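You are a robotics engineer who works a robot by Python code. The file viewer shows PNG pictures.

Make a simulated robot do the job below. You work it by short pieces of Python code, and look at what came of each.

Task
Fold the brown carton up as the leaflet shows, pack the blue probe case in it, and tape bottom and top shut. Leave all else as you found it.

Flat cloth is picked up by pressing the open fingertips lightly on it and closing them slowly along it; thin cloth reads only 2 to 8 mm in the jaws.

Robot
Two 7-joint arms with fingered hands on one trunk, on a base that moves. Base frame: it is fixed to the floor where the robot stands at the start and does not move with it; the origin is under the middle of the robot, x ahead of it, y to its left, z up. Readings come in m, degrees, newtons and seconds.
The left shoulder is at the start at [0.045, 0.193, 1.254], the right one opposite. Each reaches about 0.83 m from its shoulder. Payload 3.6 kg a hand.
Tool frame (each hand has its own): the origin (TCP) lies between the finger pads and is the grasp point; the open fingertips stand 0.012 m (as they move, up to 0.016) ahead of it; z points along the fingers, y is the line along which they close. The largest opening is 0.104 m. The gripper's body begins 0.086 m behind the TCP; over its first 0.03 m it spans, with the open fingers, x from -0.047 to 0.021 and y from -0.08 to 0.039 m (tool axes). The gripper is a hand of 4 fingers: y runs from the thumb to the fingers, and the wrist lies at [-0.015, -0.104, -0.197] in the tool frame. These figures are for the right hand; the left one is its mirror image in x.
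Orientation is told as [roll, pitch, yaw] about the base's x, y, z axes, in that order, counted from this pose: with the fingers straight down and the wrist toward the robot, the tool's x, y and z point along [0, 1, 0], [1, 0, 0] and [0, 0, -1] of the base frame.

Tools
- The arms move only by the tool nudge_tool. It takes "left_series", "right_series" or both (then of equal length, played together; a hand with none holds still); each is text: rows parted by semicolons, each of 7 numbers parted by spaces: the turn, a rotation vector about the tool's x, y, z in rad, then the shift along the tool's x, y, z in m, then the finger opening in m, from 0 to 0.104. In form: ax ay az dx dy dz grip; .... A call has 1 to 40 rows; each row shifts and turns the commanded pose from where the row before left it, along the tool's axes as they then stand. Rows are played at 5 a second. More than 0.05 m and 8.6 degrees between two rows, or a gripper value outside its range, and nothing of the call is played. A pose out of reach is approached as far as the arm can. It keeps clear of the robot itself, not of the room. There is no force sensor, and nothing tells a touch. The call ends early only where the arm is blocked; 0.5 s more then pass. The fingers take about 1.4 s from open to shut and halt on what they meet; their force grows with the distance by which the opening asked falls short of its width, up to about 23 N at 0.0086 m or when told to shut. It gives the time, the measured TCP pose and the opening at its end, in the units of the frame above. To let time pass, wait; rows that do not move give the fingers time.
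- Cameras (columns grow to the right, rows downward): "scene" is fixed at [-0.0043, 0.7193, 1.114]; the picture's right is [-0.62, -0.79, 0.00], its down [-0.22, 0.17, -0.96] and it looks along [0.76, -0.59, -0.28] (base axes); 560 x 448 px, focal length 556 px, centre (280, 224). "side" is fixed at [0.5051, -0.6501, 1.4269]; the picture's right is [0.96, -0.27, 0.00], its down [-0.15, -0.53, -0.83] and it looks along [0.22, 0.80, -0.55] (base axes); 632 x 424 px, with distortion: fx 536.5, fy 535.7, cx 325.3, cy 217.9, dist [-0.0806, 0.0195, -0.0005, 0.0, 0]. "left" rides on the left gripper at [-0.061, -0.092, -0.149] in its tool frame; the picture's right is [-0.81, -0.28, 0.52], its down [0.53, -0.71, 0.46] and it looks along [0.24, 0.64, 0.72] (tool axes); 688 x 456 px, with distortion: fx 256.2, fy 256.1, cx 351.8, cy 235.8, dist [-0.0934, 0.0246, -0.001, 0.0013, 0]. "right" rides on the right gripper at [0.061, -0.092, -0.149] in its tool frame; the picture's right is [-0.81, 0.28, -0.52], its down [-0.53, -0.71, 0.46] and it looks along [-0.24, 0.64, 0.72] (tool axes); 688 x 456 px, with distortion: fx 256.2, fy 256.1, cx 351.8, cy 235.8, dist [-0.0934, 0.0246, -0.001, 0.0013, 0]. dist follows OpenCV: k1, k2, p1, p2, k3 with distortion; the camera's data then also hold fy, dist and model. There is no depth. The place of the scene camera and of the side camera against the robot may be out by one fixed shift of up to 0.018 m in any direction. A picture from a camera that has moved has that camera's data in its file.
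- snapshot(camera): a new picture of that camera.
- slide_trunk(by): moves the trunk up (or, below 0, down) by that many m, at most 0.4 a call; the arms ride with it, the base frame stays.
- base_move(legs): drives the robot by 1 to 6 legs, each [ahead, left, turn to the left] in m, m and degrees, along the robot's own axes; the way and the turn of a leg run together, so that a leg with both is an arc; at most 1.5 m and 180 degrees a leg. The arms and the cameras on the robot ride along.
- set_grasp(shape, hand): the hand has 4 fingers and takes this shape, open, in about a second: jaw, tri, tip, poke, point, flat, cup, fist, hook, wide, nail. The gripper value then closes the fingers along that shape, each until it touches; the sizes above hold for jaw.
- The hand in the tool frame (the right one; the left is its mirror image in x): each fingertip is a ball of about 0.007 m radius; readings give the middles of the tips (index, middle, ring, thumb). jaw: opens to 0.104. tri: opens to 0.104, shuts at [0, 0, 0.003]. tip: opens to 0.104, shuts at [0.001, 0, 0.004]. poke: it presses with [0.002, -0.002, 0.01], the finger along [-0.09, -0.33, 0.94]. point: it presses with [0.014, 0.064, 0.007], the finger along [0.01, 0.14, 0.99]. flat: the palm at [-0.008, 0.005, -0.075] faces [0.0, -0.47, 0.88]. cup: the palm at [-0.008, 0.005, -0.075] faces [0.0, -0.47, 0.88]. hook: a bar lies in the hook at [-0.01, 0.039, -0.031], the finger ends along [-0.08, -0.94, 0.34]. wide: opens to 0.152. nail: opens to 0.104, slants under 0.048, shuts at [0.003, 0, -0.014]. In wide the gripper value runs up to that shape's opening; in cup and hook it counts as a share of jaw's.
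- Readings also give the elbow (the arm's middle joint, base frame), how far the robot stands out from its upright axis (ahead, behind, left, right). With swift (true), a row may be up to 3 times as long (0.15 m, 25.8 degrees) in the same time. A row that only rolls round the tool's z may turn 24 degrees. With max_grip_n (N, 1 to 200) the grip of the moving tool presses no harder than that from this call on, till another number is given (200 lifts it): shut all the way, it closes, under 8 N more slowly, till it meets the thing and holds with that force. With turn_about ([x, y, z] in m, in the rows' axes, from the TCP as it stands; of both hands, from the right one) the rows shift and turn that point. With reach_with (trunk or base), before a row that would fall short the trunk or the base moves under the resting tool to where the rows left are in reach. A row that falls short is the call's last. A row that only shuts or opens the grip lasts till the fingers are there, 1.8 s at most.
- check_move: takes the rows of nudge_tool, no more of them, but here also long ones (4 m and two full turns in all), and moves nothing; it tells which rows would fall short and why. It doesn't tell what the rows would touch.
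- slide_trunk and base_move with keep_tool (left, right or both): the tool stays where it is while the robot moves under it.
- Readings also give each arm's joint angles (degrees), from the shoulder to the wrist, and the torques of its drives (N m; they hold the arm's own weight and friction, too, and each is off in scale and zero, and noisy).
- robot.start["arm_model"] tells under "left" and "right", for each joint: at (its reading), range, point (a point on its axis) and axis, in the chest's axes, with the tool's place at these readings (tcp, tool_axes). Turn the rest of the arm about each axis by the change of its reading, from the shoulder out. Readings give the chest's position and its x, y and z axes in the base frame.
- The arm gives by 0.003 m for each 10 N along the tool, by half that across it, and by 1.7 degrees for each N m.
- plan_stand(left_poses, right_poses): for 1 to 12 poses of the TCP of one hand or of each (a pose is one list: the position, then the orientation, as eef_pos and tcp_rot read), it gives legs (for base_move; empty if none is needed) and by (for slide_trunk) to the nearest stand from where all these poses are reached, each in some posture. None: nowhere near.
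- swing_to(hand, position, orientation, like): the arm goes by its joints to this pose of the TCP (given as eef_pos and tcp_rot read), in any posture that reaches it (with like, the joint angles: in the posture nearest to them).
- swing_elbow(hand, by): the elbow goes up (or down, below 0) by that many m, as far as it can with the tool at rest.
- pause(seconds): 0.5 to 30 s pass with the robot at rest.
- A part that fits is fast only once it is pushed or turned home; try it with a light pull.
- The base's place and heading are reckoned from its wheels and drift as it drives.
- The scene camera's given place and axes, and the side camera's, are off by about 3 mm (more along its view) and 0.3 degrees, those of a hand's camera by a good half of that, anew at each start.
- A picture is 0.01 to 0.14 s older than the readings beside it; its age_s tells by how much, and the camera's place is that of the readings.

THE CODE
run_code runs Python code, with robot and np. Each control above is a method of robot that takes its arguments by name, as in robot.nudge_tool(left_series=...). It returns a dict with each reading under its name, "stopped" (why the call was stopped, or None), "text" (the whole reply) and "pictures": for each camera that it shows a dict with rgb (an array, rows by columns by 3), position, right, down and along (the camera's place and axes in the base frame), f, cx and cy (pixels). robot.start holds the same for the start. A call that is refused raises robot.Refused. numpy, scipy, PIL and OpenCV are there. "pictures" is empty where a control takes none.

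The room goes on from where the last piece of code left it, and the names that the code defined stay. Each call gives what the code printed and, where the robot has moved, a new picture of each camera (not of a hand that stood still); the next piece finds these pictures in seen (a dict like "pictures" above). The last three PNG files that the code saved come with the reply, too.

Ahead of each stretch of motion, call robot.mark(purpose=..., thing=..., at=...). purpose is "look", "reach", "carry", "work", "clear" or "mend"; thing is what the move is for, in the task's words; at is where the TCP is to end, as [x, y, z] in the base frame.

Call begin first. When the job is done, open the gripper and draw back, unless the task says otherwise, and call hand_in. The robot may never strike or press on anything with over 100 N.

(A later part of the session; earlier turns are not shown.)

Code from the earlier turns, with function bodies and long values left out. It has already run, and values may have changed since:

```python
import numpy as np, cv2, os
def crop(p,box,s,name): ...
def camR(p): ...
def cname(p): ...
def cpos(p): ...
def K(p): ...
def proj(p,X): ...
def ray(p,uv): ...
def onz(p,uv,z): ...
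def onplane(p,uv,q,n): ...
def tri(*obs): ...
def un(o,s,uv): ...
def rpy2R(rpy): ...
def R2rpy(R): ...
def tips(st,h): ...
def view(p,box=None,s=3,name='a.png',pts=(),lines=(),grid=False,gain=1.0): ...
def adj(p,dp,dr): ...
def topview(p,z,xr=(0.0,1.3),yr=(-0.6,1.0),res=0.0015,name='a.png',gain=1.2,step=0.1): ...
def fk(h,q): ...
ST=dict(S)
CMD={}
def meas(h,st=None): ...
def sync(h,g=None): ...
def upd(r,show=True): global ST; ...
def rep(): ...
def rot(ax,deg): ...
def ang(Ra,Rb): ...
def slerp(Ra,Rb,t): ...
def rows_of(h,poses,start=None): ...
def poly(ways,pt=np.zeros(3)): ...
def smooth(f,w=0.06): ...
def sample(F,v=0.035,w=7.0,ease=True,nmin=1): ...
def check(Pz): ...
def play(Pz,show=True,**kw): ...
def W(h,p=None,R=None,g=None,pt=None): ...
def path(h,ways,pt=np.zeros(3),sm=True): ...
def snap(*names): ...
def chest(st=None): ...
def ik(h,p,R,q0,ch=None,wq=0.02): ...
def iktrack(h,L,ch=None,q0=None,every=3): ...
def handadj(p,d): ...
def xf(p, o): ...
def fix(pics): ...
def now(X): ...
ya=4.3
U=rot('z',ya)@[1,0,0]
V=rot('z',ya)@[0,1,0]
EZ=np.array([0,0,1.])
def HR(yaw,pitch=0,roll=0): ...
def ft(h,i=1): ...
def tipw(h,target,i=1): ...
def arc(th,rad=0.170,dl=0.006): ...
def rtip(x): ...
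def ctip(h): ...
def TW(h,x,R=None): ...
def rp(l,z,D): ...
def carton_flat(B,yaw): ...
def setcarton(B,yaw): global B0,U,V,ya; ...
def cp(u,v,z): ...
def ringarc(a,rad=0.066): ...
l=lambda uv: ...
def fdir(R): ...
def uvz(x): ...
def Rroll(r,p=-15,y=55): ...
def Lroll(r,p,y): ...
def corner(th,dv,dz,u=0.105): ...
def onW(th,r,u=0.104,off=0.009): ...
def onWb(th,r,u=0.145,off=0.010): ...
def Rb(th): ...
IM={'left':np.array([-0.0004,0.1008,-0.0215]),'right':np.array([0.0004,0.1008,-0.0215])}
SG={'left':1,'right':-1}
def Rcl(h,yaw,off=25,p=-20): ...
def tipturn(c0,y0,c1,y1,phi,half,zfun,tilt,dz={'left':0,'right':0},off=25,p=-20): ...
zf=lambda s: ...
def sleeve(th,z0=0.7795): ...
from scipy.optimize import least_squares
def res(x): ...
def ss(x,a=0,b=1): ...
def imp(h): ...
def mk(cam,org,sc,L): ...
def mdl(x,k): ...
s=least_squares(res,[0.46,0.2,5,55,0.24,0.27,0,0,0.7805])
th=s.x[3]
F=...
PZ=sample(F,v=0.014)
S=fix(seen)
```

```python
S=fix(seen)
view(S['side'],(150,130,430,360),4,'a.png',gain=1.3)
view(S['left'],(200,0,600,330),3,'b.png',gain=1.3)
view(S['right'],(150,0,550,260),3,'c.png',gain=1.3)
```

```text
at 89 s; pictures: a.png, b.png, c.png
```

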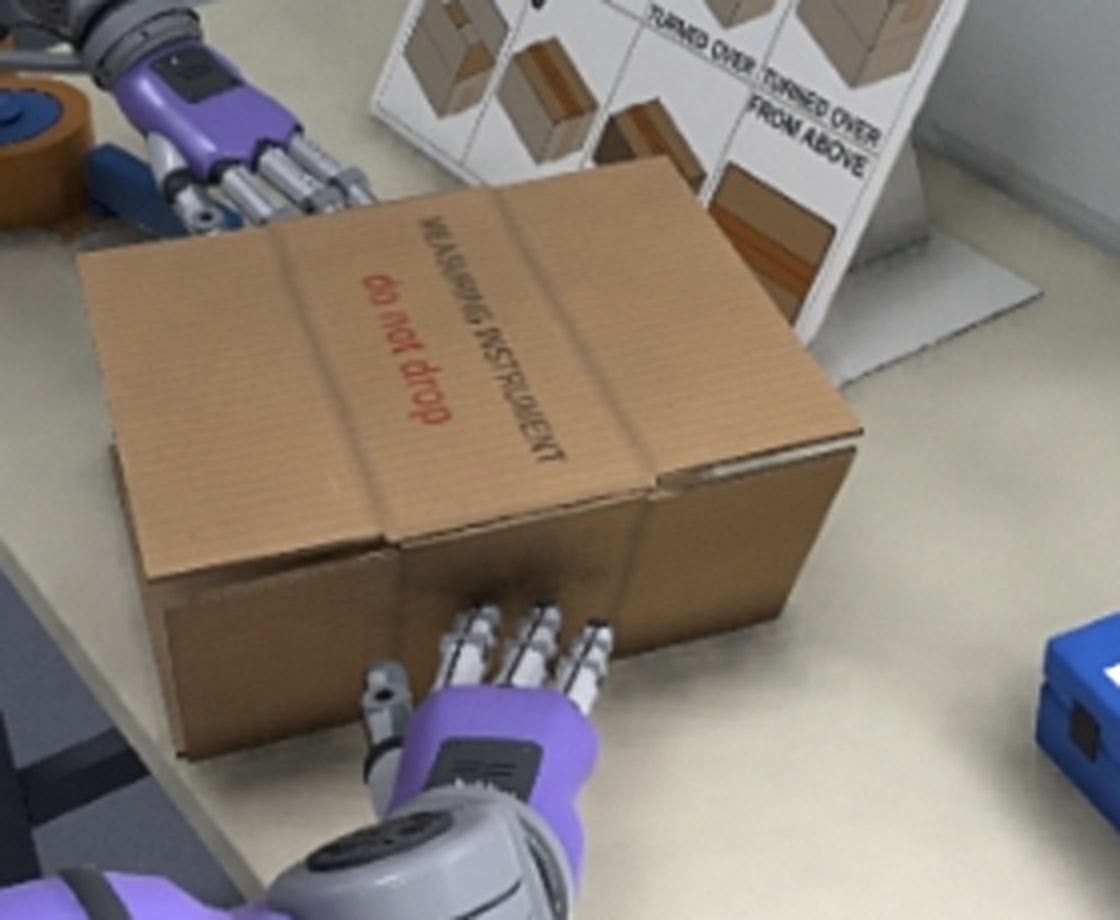

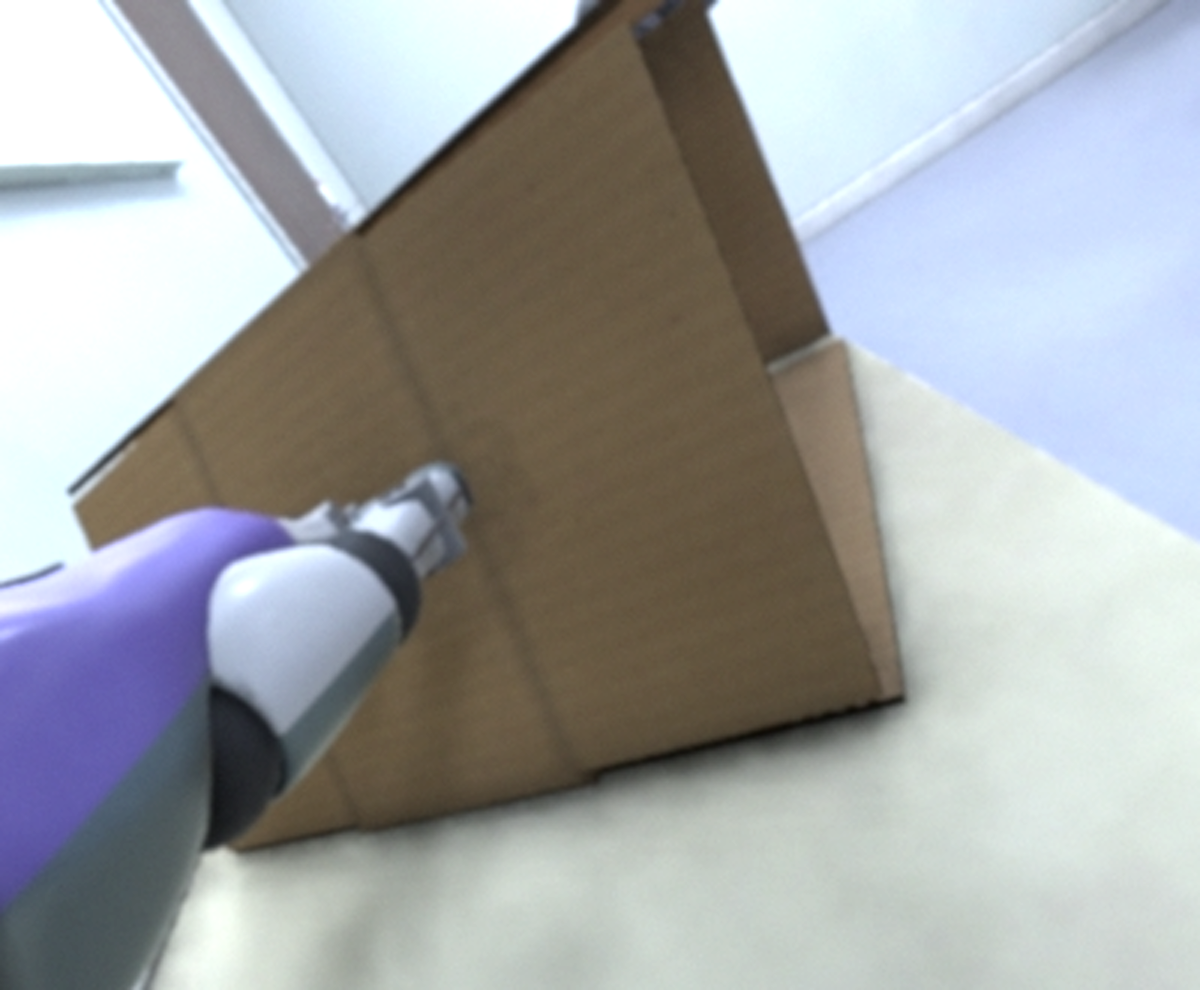

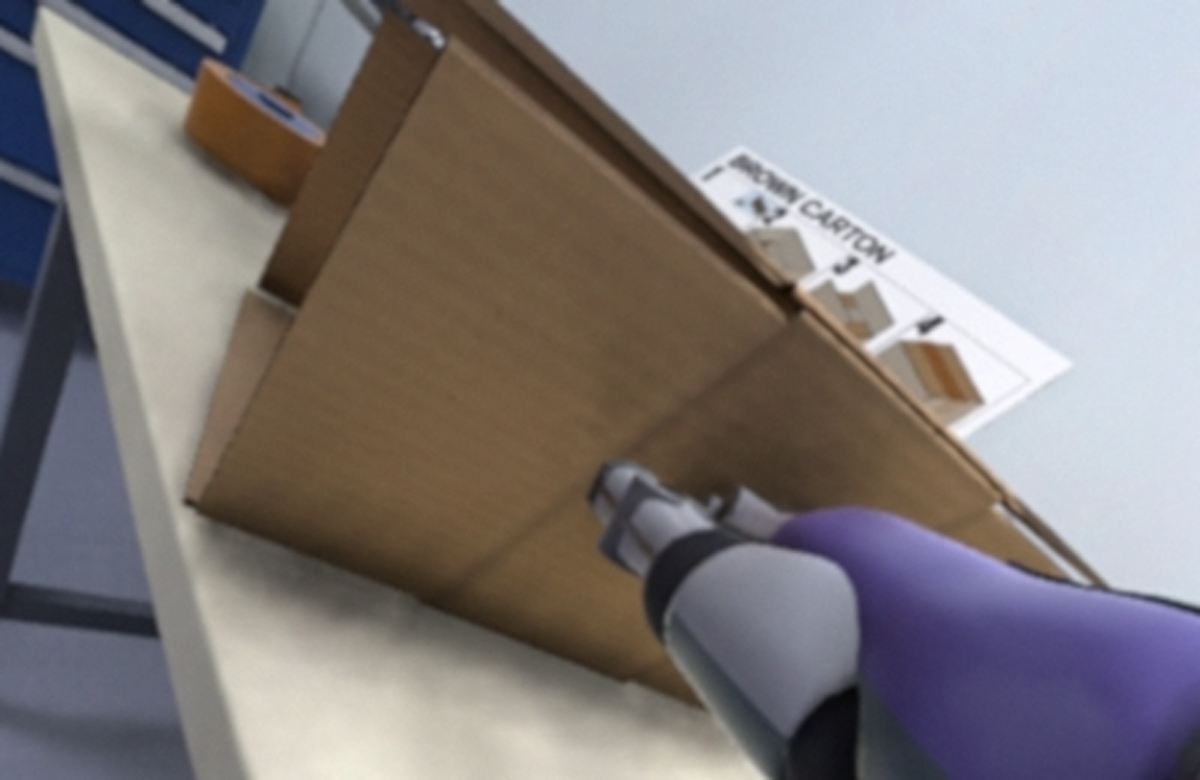

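```python
obs=mk('side',(150,130),4,[((78,258),(0,0,1)),((155,585),(0,1,1)),((858,438),(0.27,1,1)),((665,157),(0.27,0,1)),((112,447),(0,0,0)),((180,756),(0,1,0)),((780,617),(0.27,1,0))])+\
mk('left',(200,0),3,[((903,698),(0,0,0)),((235,850),(0.27,0,0)),((845,340),(0,1,0)),((72,497),(0.27,0,1))])+mk('right',(150,0),3,[((187,502),(0,1,0)),((247,290),(0,0,0))])
s=least_squares(res,[0.46,0.2,5,55,0.24,0.27,0,0,0.7805]);print(s.x,np.round(res(s.x).reshape(-1,2),1))
setcarton(s.x[:2],s.x[2]);th=s.x[3]
for h in('left','right'):
    for x in tips(ST,h):
        a=uvz(x);w=(a[2]-0.7805)/np.tan(np.radians(th))+(0 if h=='left' else s.x[4]);print(h,np.round(a,3),'gap mm',round(-SG[h]*(a[1]-w)*1000*np.sin(np.radians(th))-7,1))
print(ST['right_fingertips'])
```

```text
[ 0.449   0.2647  4.8448 63.8036  0.2335  0.2694 -0.0113 -0.0758  0.7826] [[ 0.2  0.8]
 [-1.   0.6]
 [ 0.3 -0.6]
 [-0.6  0.8]
 [-0.1  0.2]
 [-0.   0.7]
 [-0.2  0.2]
 [-1.5 -0.4]
 [ 0.5  1. ]
 [-1.8  0.7]
 [-0.9  0.1]
 [-1.3 -0.8]
 [-1.2 -0.7]]
left [0.12  0.024 0.872] gap mm 11.5
left [0.142 0.024 0.871] gap mm 11.3
left [0.159 0.006 0.873] gap mm 28.2
left [ 0.073 -0.004  0.88 ] gap mm 40.6
right [0.12  0.297 0.873] gap mm 9.3
right [0.144 0.297 0.867] gap mm 11.8
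right [0.159 0.314 0.868] gap mm 26.7
right [0.076 0.326 0.88 ] gap mm 31.9
[[0.0104, 0.0959, -0.0241], [-0.011, 0.1031, -0.0145], [-0.0313, 0.0944, -0.0187], [0.0393, 0.0567, -0.0464]]
at 89 s; pictures: none, as the robot has not moved
```

```python
x0={h:uvz(imp(h)) for h in('left','right')};print(x0)
th0=63.8
def arc(h,t):
    a=np.radians(th0+(90-th0)*t)
    if h=='left': s_=0.083+0.003*t;n=-0.0060-0.0015*t;v0=-0.003
    else: s_=0.105-0.003*t;n=0.0125-0.0012*t;v0=0.2365
    return np.array([v0+s_*np.cos(a)+n*np.sin(a),0.7826+s_*np.sin(a)-n*np.cos(a)])
print(arc('left',0),arc('left',1),arc('right',0),arc('right',1))
F={}
for h in x0:
    def f(s,h=h,c=CMD[h]):
        a=ss(s,0,0.3);t=np.clip((s-0.25)/0.75,0,1)
        vz=arc(h,t)+(1-a)*(x0[h][1:]-arc(h,0))
        vz[0]+=SG[h]*0.0032*ss(s,0.15,0.7)
        R=HR(R2rpy(c[1])[2]+(ya-SG[h]*65-R2rpy(c[1])[2])*a,-20)
        x=cp(x0[h][0]+(0.134-x0[h][0])*a,vz[0],vz[1])
        return x-R@IM[h],R,0.104
    F[h]=f
PZ=sample(F,v=0.008)
for h in PZ: print(h,np.round([uvz(p+R@IM[h]) for p,R,g in PZ[h]],4))
robot.mark(purpose='work',thing='brown carton',at=[float(x) for x in PZ['right'][-1][0]])
r=play(PZ)
for h in('left','right'): print(h,np.round([uvz(x) for x in tips(ST,h)],4))
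S=snap()
view(S['side'],(150,130,430,360),4,'a.png',gain=1.3)
view(S['left'],(200,0,600,330),3,'b.png',gain=1.3)
view(S['right'],(150,0,550,260),3,'c.png',gain=1.3)
```

```text
{'left': array([0.1309, 0.0235, 0.871 ]), 'right': array([0.1336, 0.2964, 0.871 ])}
[0.0283 0.8597] [-0.0105  0.8686] [0.2941 0.8713] [0.2478 0.8846]
left [[ 0.1319  0.0249  0.8675]
 [ 0.1338  0.0281  0.8606]
 [ 0.134   0.0242  0.8621]
 [ 0.134   0.0197  0.8641]
 [ 0.134   0.015   0.8658]
 [ 0.134   0.0093  0.8672]
 [ 0.134   0.0028  0.8681]
 [ 0.134  -0.0039  0.8686]
 [ 0.134  -0.0073  0.8686]]
right [[0.1337 0.2957 0.8711]
 [0.134  0.294  0.8713]
 [0.134  0.2869 0.8745]
 [0.134  0.2795 0.8773]
 [0.134  0.2719 0.8798]
 [0.134  0.2642 0.8818]
 [0.134  0.2564 0.8834]
 [0.134  0.2486 0.8843]
 [0.134  0.2446 0.8846]]
t 91.8
left [0.5381 0.3594 0.8144] [ -0.1 -20.4 -59.7] err mm [-0.7  0.1  0.5] deg [-0.4 -0.1  0.4] gap 0.0961 q [25.5, 43.7, -13.2, 81.2, 102.9, -65.5, -84.9]
right [ 0.5728 -0.0497  0.8312] [  0.  -20.4  69.8] err mm [-0.6  0.2  1.3] deg [ 0.4 -0.1 -0. ] gap 0.0001 q [9.6, 34.4, -4.8, 107.0, -99.7, 55.9, 119.0]
left [[ 0.1211 -0.0085  0.8719]
 [ 0.1456 -0.0075  0.8693]
 [ 0.1625 -0.0258  0.8712]
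 [ 0.0767 -0.0378  0.878 ]]
right [[0.1199 0.244  0.8924]
 [0.145  0.2453 0.8816]
 [0.1598 0.2631 0.8829]
 [0.0769 0.2736 0.8945]]
at 92 s; pictures: scene, right, left, side, a.png, b.png, c.png
```

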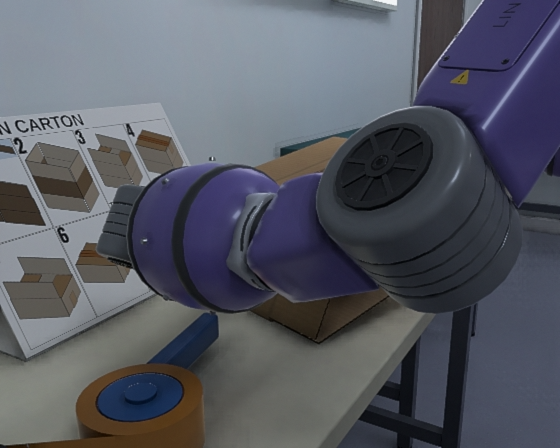

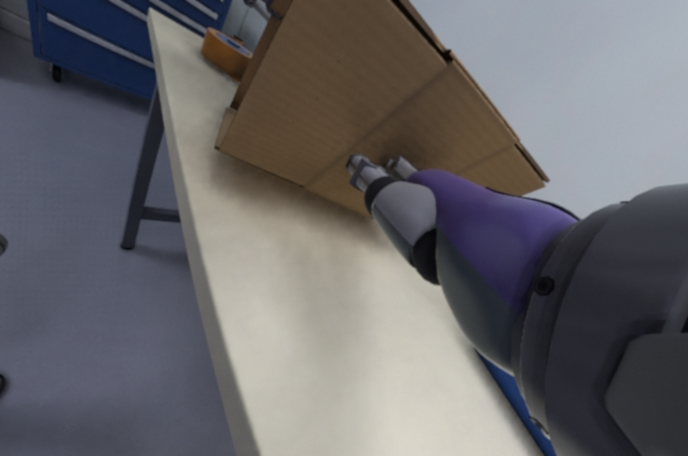

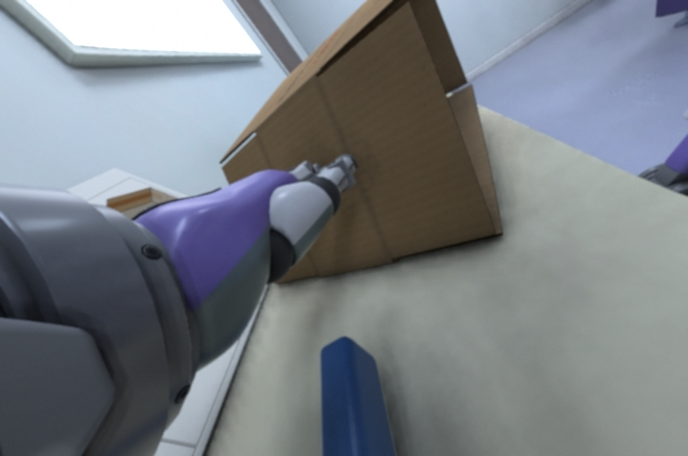

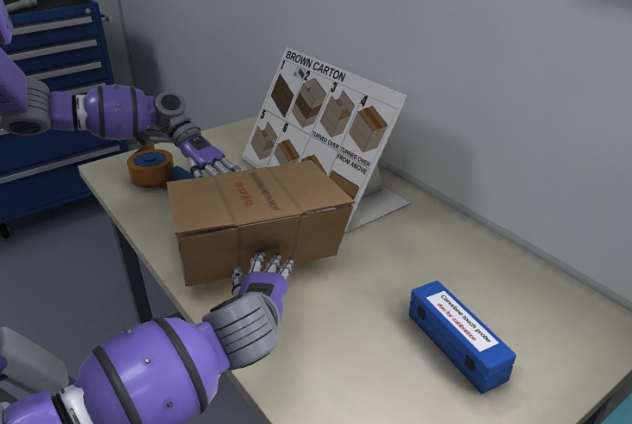

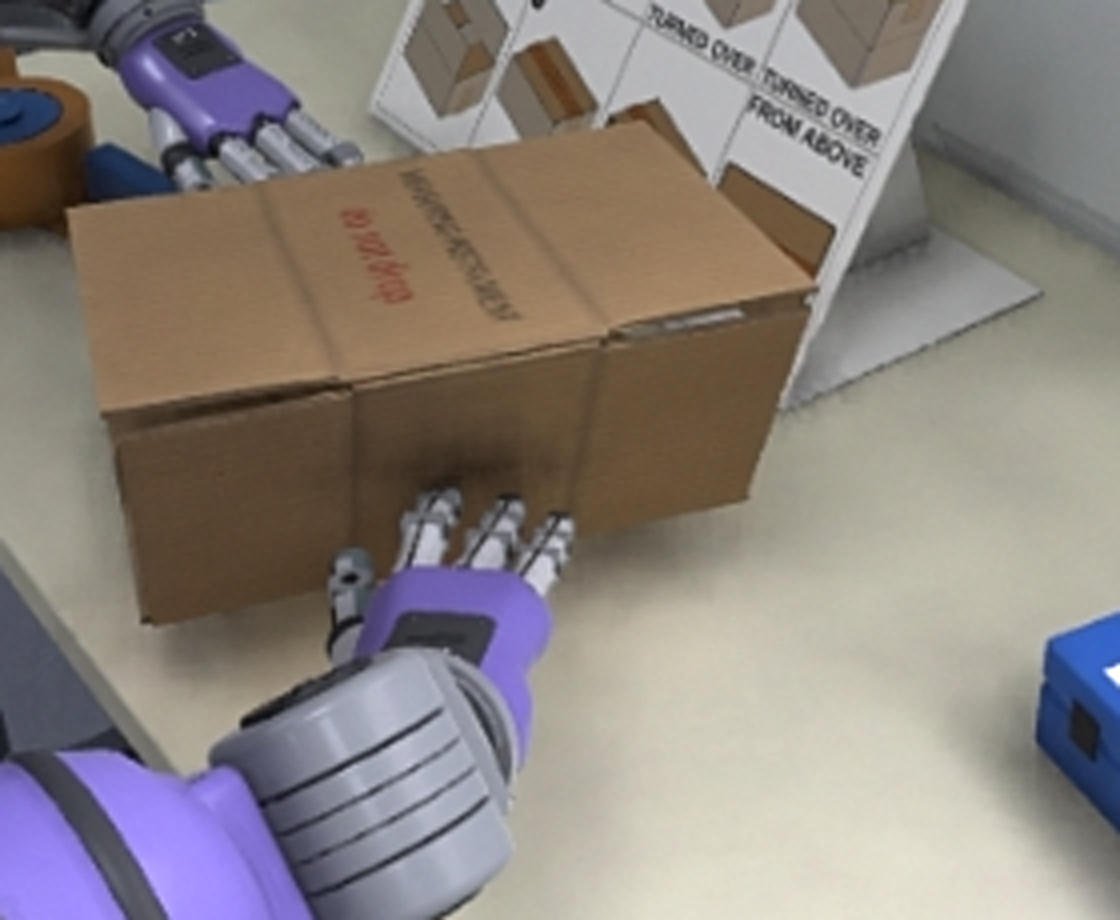

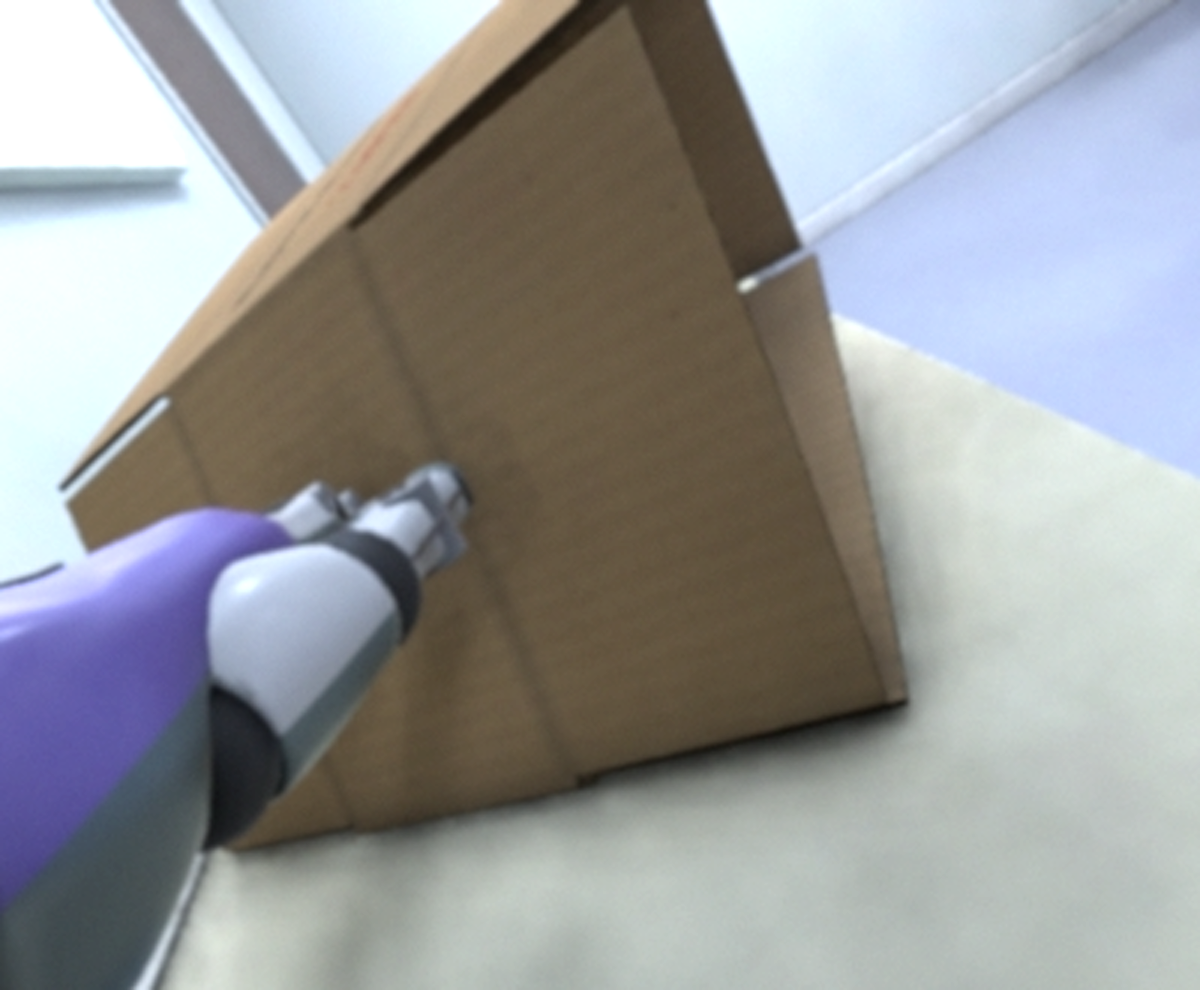

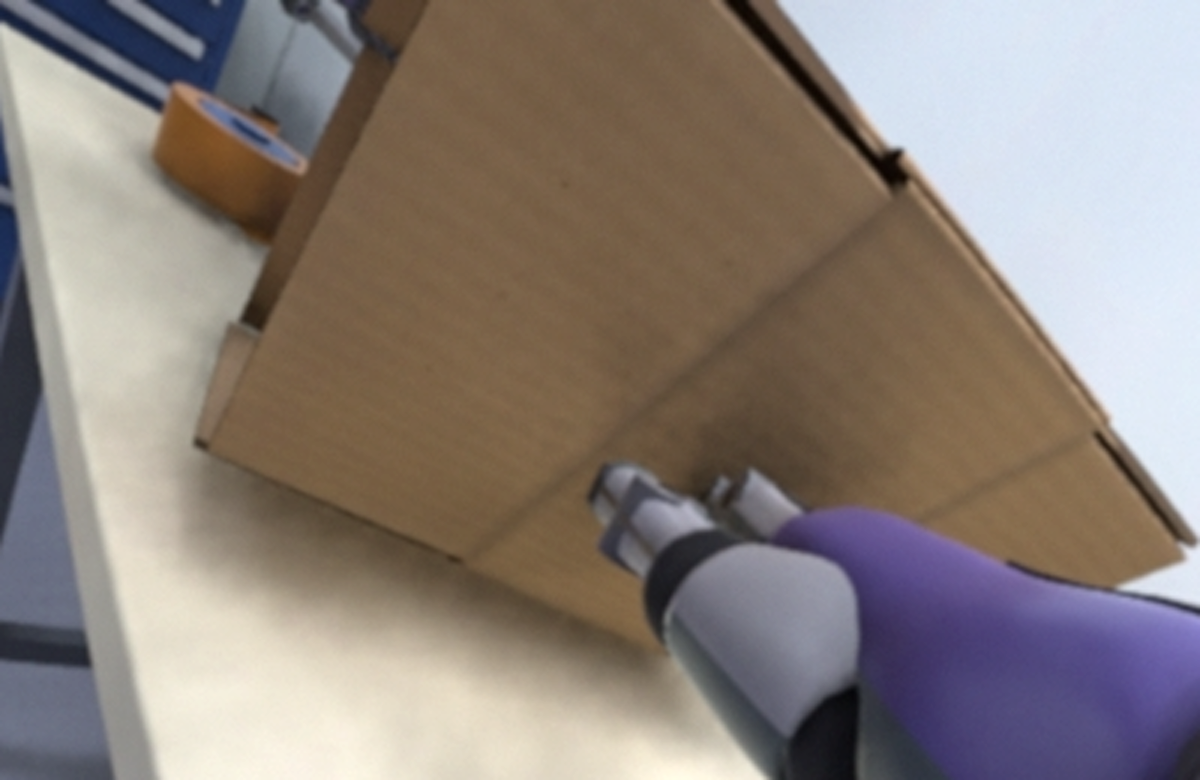

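```python
obs=mk('side',(150,130),4,[((67,210),(0,0,1)),((108,420),(0,1,1)),((813,294),(0.27,1,1)),((645,122),(0.27,0,1)),((143,622),(0,1,0)),((748,498),(0.27,1,0))])+\
mk('left',(200,0),3,[((905,702),(0,0,0)),((235,850),(0.27,0,0)),((815,255),(0,1,0)),((63,492),(0.27,0,1))])+mk('right',(150,0),3,[((197,443),(0,1,0)),((230,323),(0,0,0)),((1190,550),(0.27,1,1))])
def mdl(x,k):
    Y=rot('z',x[2])@rot('x',x[6])@rot('y',x[7]);th=np.radians(x[3]);u,a,b=k
    return np.array([x[0],x[1],x[8]])+Y@np.array([u*x[5]/0.27,-(a*x[4]+b*0.171*np.cos(th)),b*0.171*np.sin(th)])
s=least_squares(res,[0.46,0.2,5,55,0.24,0.27,0,0,0.7805]);print(s.x,np.round(res(s.x).reshape(-1,2),1))
def rel(x):
    Y=rot('z',x[2])@rot('x',x[6])@rot('y',x[7]);th=np.radians(x[3])
    for h in('left','right'):
        for t in tips(ST,h)[:2]:
            q=Y.T@(t-np.array([x[0],x[1],x[8]]));v=-q[1]-(-0.003 if h=='left' else 0.2365);z=q[2]
            print(h,'u %.4f s %.4f n %.4f'%(q[0],v*np.cos(th)+z*np.sin(th),v*np.sin(th)-z*np.cos(th)))
rel(s.x);print(ST['right_fingertips'],ST['left_fingertips'])
```

```text
[  0.4485   0.3028   3.4292  54.5702   0.234    0.2696 -10.1103   0.1753   0.7838] [[ 1.2  0.7]
 [-0.7  0.3]
 [ 0.9  0.7]
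 [-0.4  1. ]
 [ 0.4  0.2]
 [-0.1  1.3]
 [-0.6 -0.6]
 [-0.8  0.7]
 [-0.6  0.6]
 [-0.2  0.4]
 [-0.6 -0.4]
 [-0.8 -0.6]
 [ 0.1 -1.6]]
left u 0.1188 s 0.0930 n -0.0115
left u 0.1433 s 0.0909 n -0.0100
right u 0.1239 s 0.0807 n 0.0128
right u 0.1490 s 0.0713 n 0.0180
[[0.0128, 0.0982, -0.0288], [-0.0104, 0.1033, -0.0154], [-0.0314, 0.0945, -0.02], [0.0393, 0.0567, -0.0464]] [[-0.0117, 0.0961, -0.0256], [0.0099, 0.1059, -0.0192], [0.0331, 0.0979, -0.0243], [-0.0393, 0.0556, -0.0471]]
at 92 s; pictures: none, as the robot has not moved
```

```python
setcarton(s.x[:2],4.0)
x0={h:uvz(imp(h)) for h in('left','right')};print(x0)
vL=x0['left'][1]
def WI(h,u,v,z): return W(h,cp(u,v,z),HR(ya-SG[h]*65,-20),pt=IM[h])
A={'left':path('left',[WI('left',0.122,vL,0.853)],pt=IM['left']),
   'right':path('right',[WI('right',0.128,x0['right'][1]+0.034,0.884),WI('right',0.122,x0['right'][1]+0.052,0.902)],pt=IM['right'])}
PA=sample(A,v=0.016)
def fromto(h,a,ways):
    f=poly([a]+ways,IM[h]);return smooth(f,0.35/len(ways)) if len(ways)>1 else f
Bq={'left':fromto('left',PA['left'][-1],[WI('left',0.122,vL,0.861)]),
    'right':fromto('right',PA['right'][-1],[WI('right',0.122,vL+0.283,0.918),WI('right',0.122,vL+0.2590,0.927)])}
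PB=sample(Bq,v=0.014)
Cq={'left':fromto('left',PB['left'][-1],[WI('left',0.122,vL+0.0005,0.861)]),'right':fromto('right',PB['right'][-1],[WI('right',0.122,vL+0.2570,0.882)])}
PC=sample(Cq,v=0.014)
PZ={h:PA[h]+PB[h]+PC[h] for h in PA}
for h in PZ: print(h,np.round([uvz(p+R@IM[h]) for p,R,g in PZ[h]],4))
check(PZ)
```

```text
{'left': array([0.1317, 0.0287, 0.8686]), 'right': array([0.1354, 0.2806, 0.8846])}
left [[0.1306 0.0287 0.8669]
 [0.1286 0.0287 0.8636]
 [0.1261 0.0287 0.8596]
 [0.1234 0.0287 0.8552]
 [0.122  0.0287 0.853 ]
 [0.122  0.0287 0.854 ]
 [0.122  0.0287 0.856 ]
 [0.122  0.0287 0.858 ]
 [0.122  0.0287 0.86  ]
 [0.122  0.0287 0.861 ]
 [0.122  0.0288 0.861 ]
 [0.122  0.0289 0.861 ]
 [0.122  0.029  0.861 ]
 [0.122  0.0292 0.861 ]
 [0.122  0.0292 0.861 ]]
right [[0.1338 0.2879 0.8845]
 [0.1306 0.3025 0.8842]
 [0.1272 0.3166 0.8874]
 [0.1237 0.3275 0.8969]
 [0.122  0.3326 0.902 ]
 [0.122  0.3274 0.9059]
 [0.122  0.3171 0.9137]
 [0.122  0.3059 0.9201]
 [0.122  0.2938 0.9247]
 [0.122  0.2877 0.927 ]
 [0.122  0.2875 0.9214]
 [0.122  0.287  0.9101]
 [0.122  0.2865 0.8989]
 [0.122  0.286  0.8876]
 [0.122  0.2857 0.882 ]]
15 rows; check: every row is in reach
left fingertips at the last pose, as now bent (base frame): [[0.558, 0.281, 0.863], [0.583, 0.281, 0.861], [0.599, 0.301, 0.863], [0.512, 0.307, 0.87]]
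right fingertips at the last pose, as now bent (base frame): [[0.576, 0.028, 0.89], [0.601, 0.027, 0.879], [0.617, 0.011, 0.88], [0.534, -0.006, 0.892]]
at 92 s; pictures: scene, side
```

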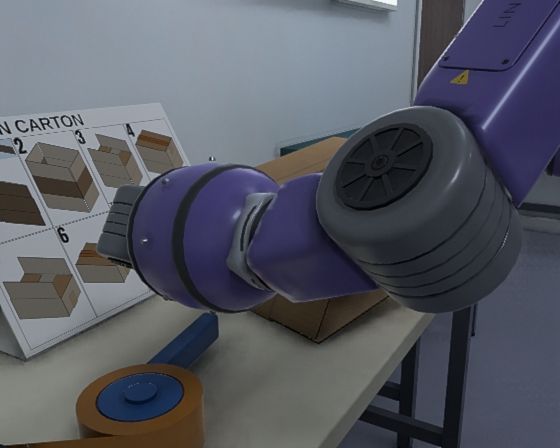

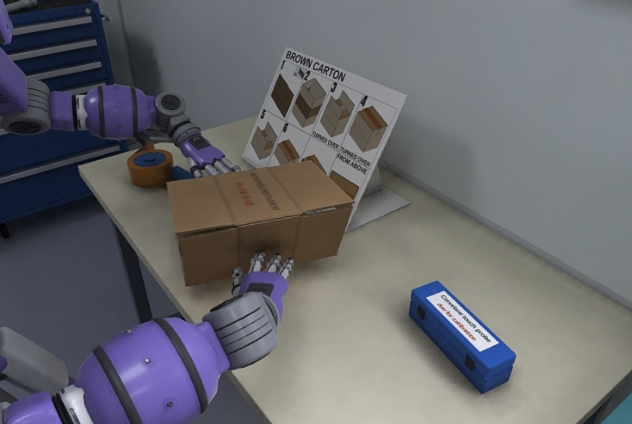

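```python
robot.mark(purpose='mend',thing='brown carton',at=[float(x) for x in PB['right'][-1][0]])
r=play({h:PA[h]+PB[h] for h in PA})
for h in('left','right'): print(h,np.round([uvz(x) for x in tips(ST,h)],4))
S=snap()
view(S['side'],(150,130,430,360),4,'a.png',gain=1.3)
view(S['left'],(200,0,600,330),3,'b.png',gain=1.3)
view(S['right'],(150,0,550,260),3,'c.png',gain=1.3)
```

```text
t 94.3
left [0.53   0.3587 0.8054] [  0.  -20.4 -60.6] err mm [-0.2 -0.5 -0.9] deg [-0.3 -0.2  0.4] gap 0.0961 q [24.3, 43.5, -12.9, 80.9, 103.2, -65.9, -86.9]
right [ 0.559  -0.057   0.8729] [  0.  -20.4  69.1] err mm [-0.4  0.4  0.6] deg [ 0.4 -0.1  0.1] gap 0.096 q [5.7, 37.8, -0.4, 116.6, -100.6, 57.2, 127.2]
left [[ 0.109   0.0281  0.8601]
 [ 0.1346  0.0295  0.8602]
 [ 0.1508  0.0109  0.8623]
 [ 0.065  -0.001   0.8689]]
right [[0.1079 0.2872 0.9308]
 [0.1333 0.2875 0.9257]
 [0.1479 0.3058 0.9246]
 [0.065  0.3165 0.9362]]
at 94 s; pictures: scene, right, left, side, a.png, b.png, c.png
```

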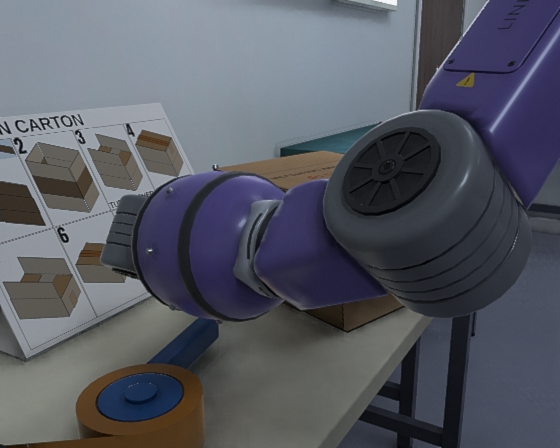

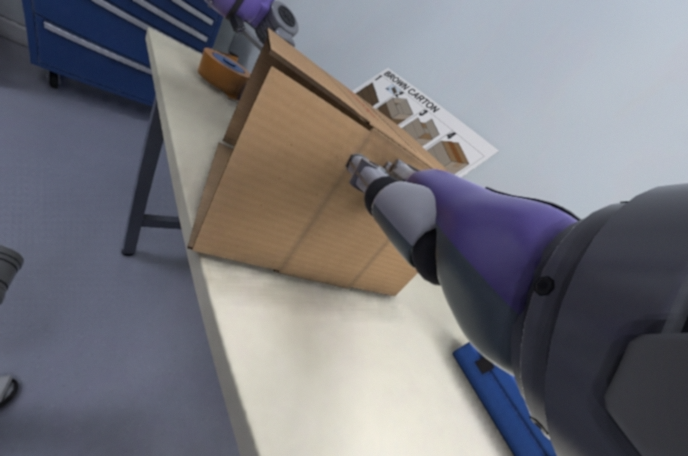

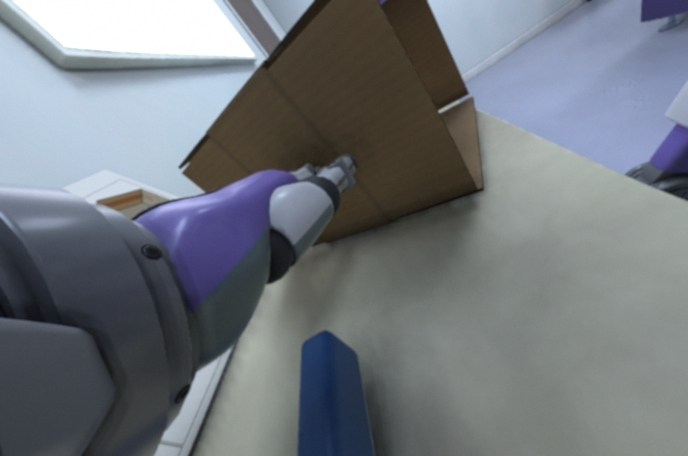

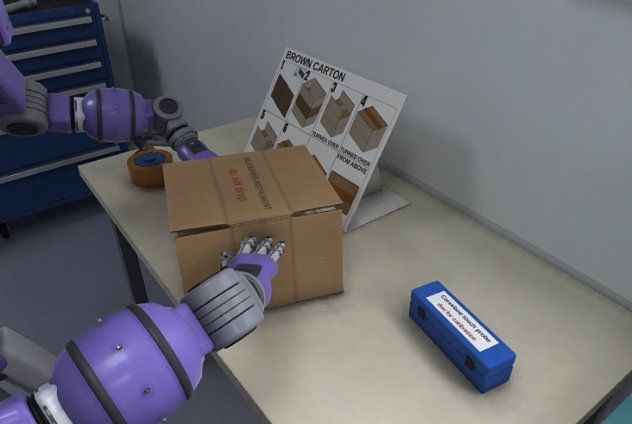

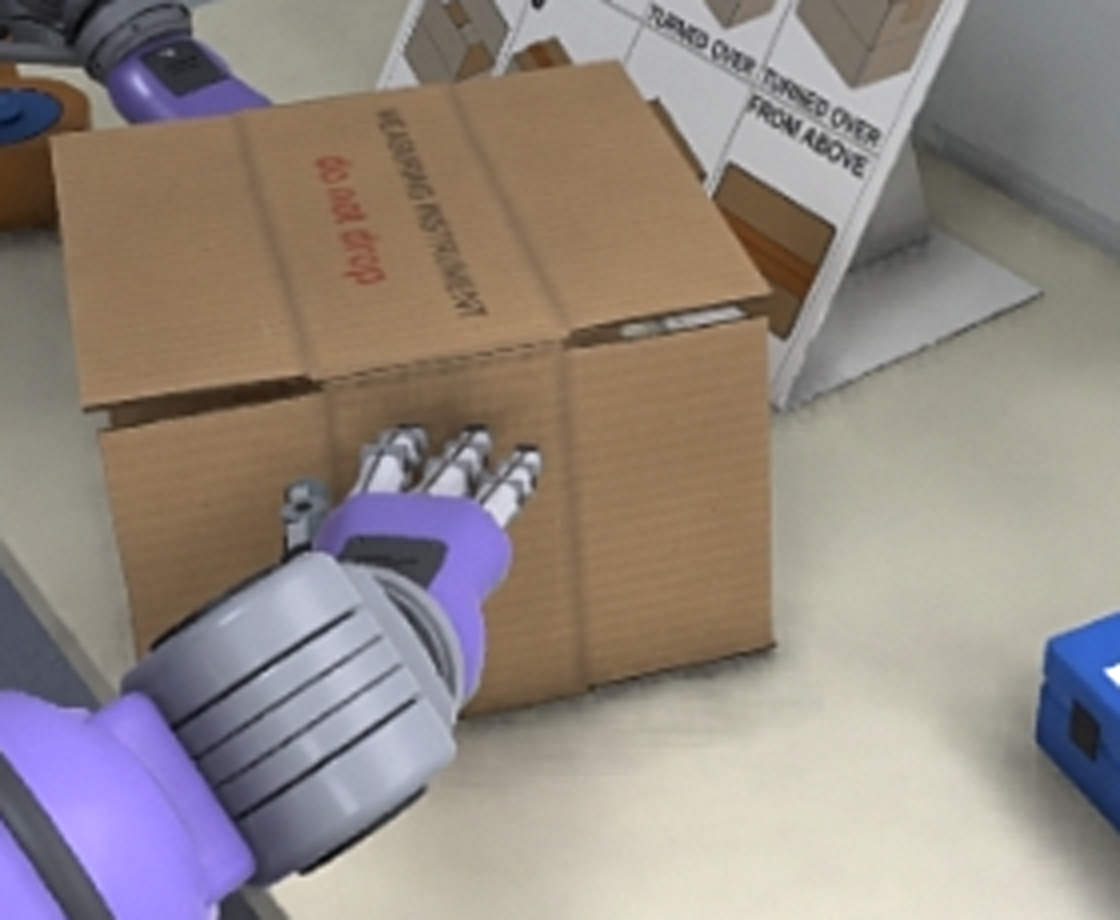

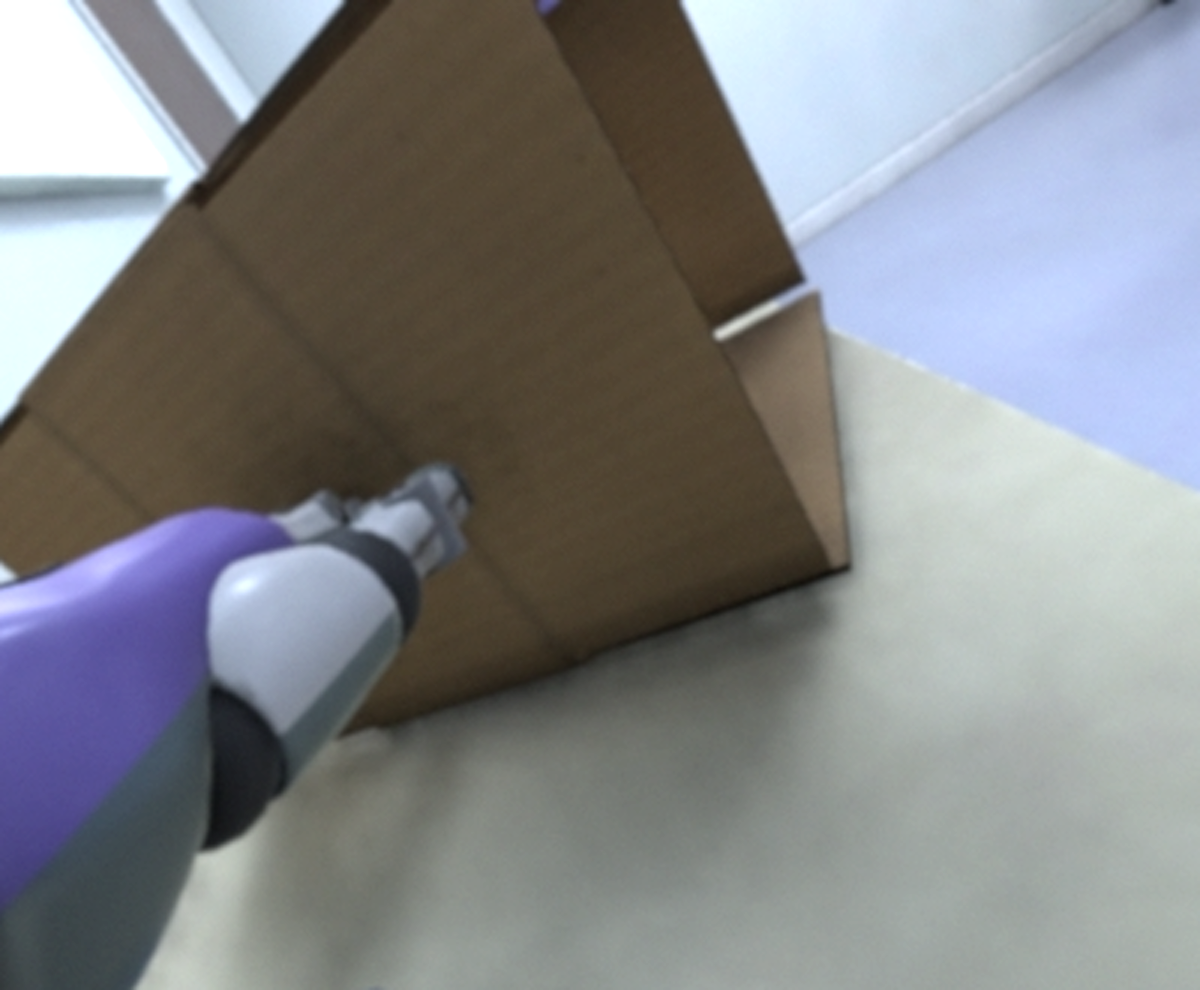

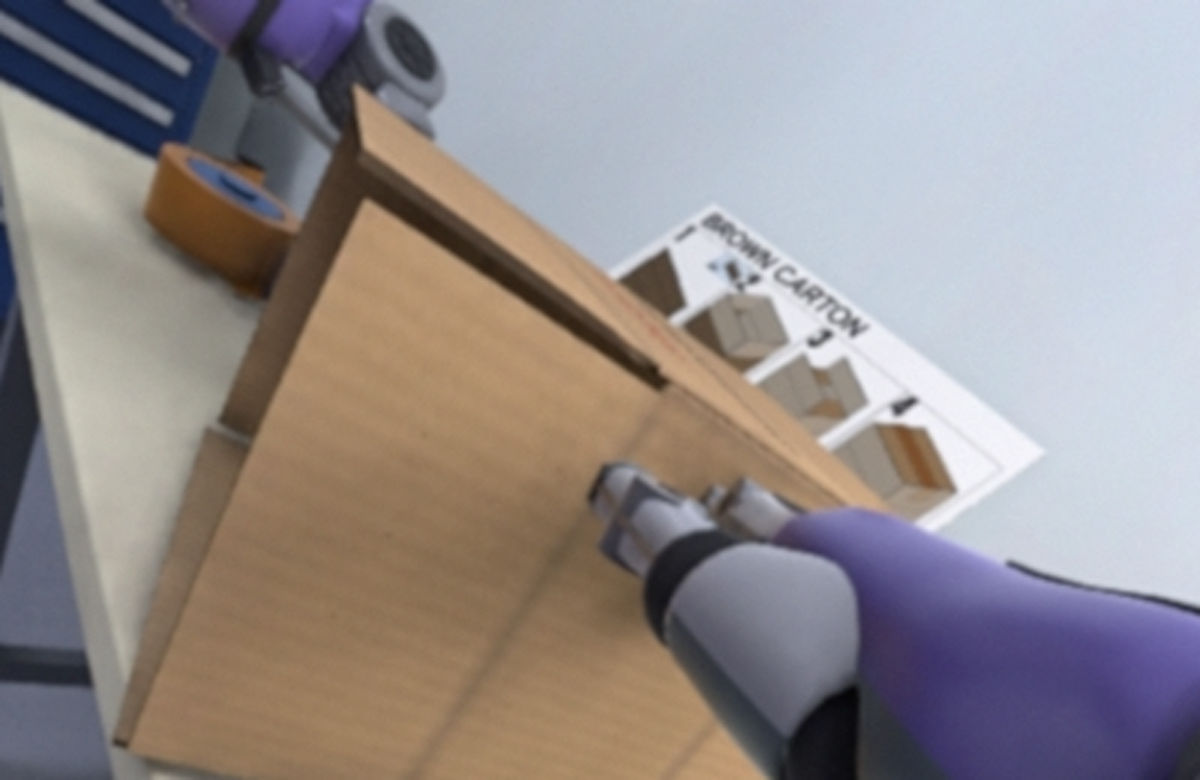

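```python
obs=mk('side',(150,130),4,[((50,141),(0,0,1)),((88,417),(0,1,1)),((770,303),(0.27,1,1)),((617,62),(0.27,0,1)),((775,647),(0.27,1,0))])+\
mk('left',(200,0),3,[((850,567),(0,0,0)),((820,291),(0,1,0))])+mk('right',(150,0),3,[((116,742),(0,1,0)),((207,428),(0,0,0)),((356,92),(0,0,1)),((360,170),(0,1,1))])+[(S['scene'],(343,331),(0,0,0))]
s=least_squares(res,[0.46,0.2,5,85,0.24,0.27,0,0,0.7805]);print(s.x,np.round(res(s.x).reshape(-1,2),1))
rel(s.x)
```

```text
[ 0.449   0.2565  2.4935 95.3341  0.2366  0.2694 -0.6301  0.3997  0.7841] [[ 1.6 -0.8]
 [ 0.8 -0.2]
 [ 0.5  0.6]
 [-0.2  0.4]
 [-0.   0.9]
 [-2.6  1.8]
 [-2.3  1.2]
 [-0.8 -0.6]
 [-1.  -2. ]
 [-2.5 -0.9]
 [-0.2 -0.5]
 [ 3.3  0.4]]
left u 0.1108 s 0.0783 n -0.0099
left u 0.1364 s 0.0785 n -0.0091
right u 0.1159 s 0.1440 n 0.0166
right u 0.1414 s 0.1391 n 0.0158
at 94 s; pictures: none, as the robot has not moved
```

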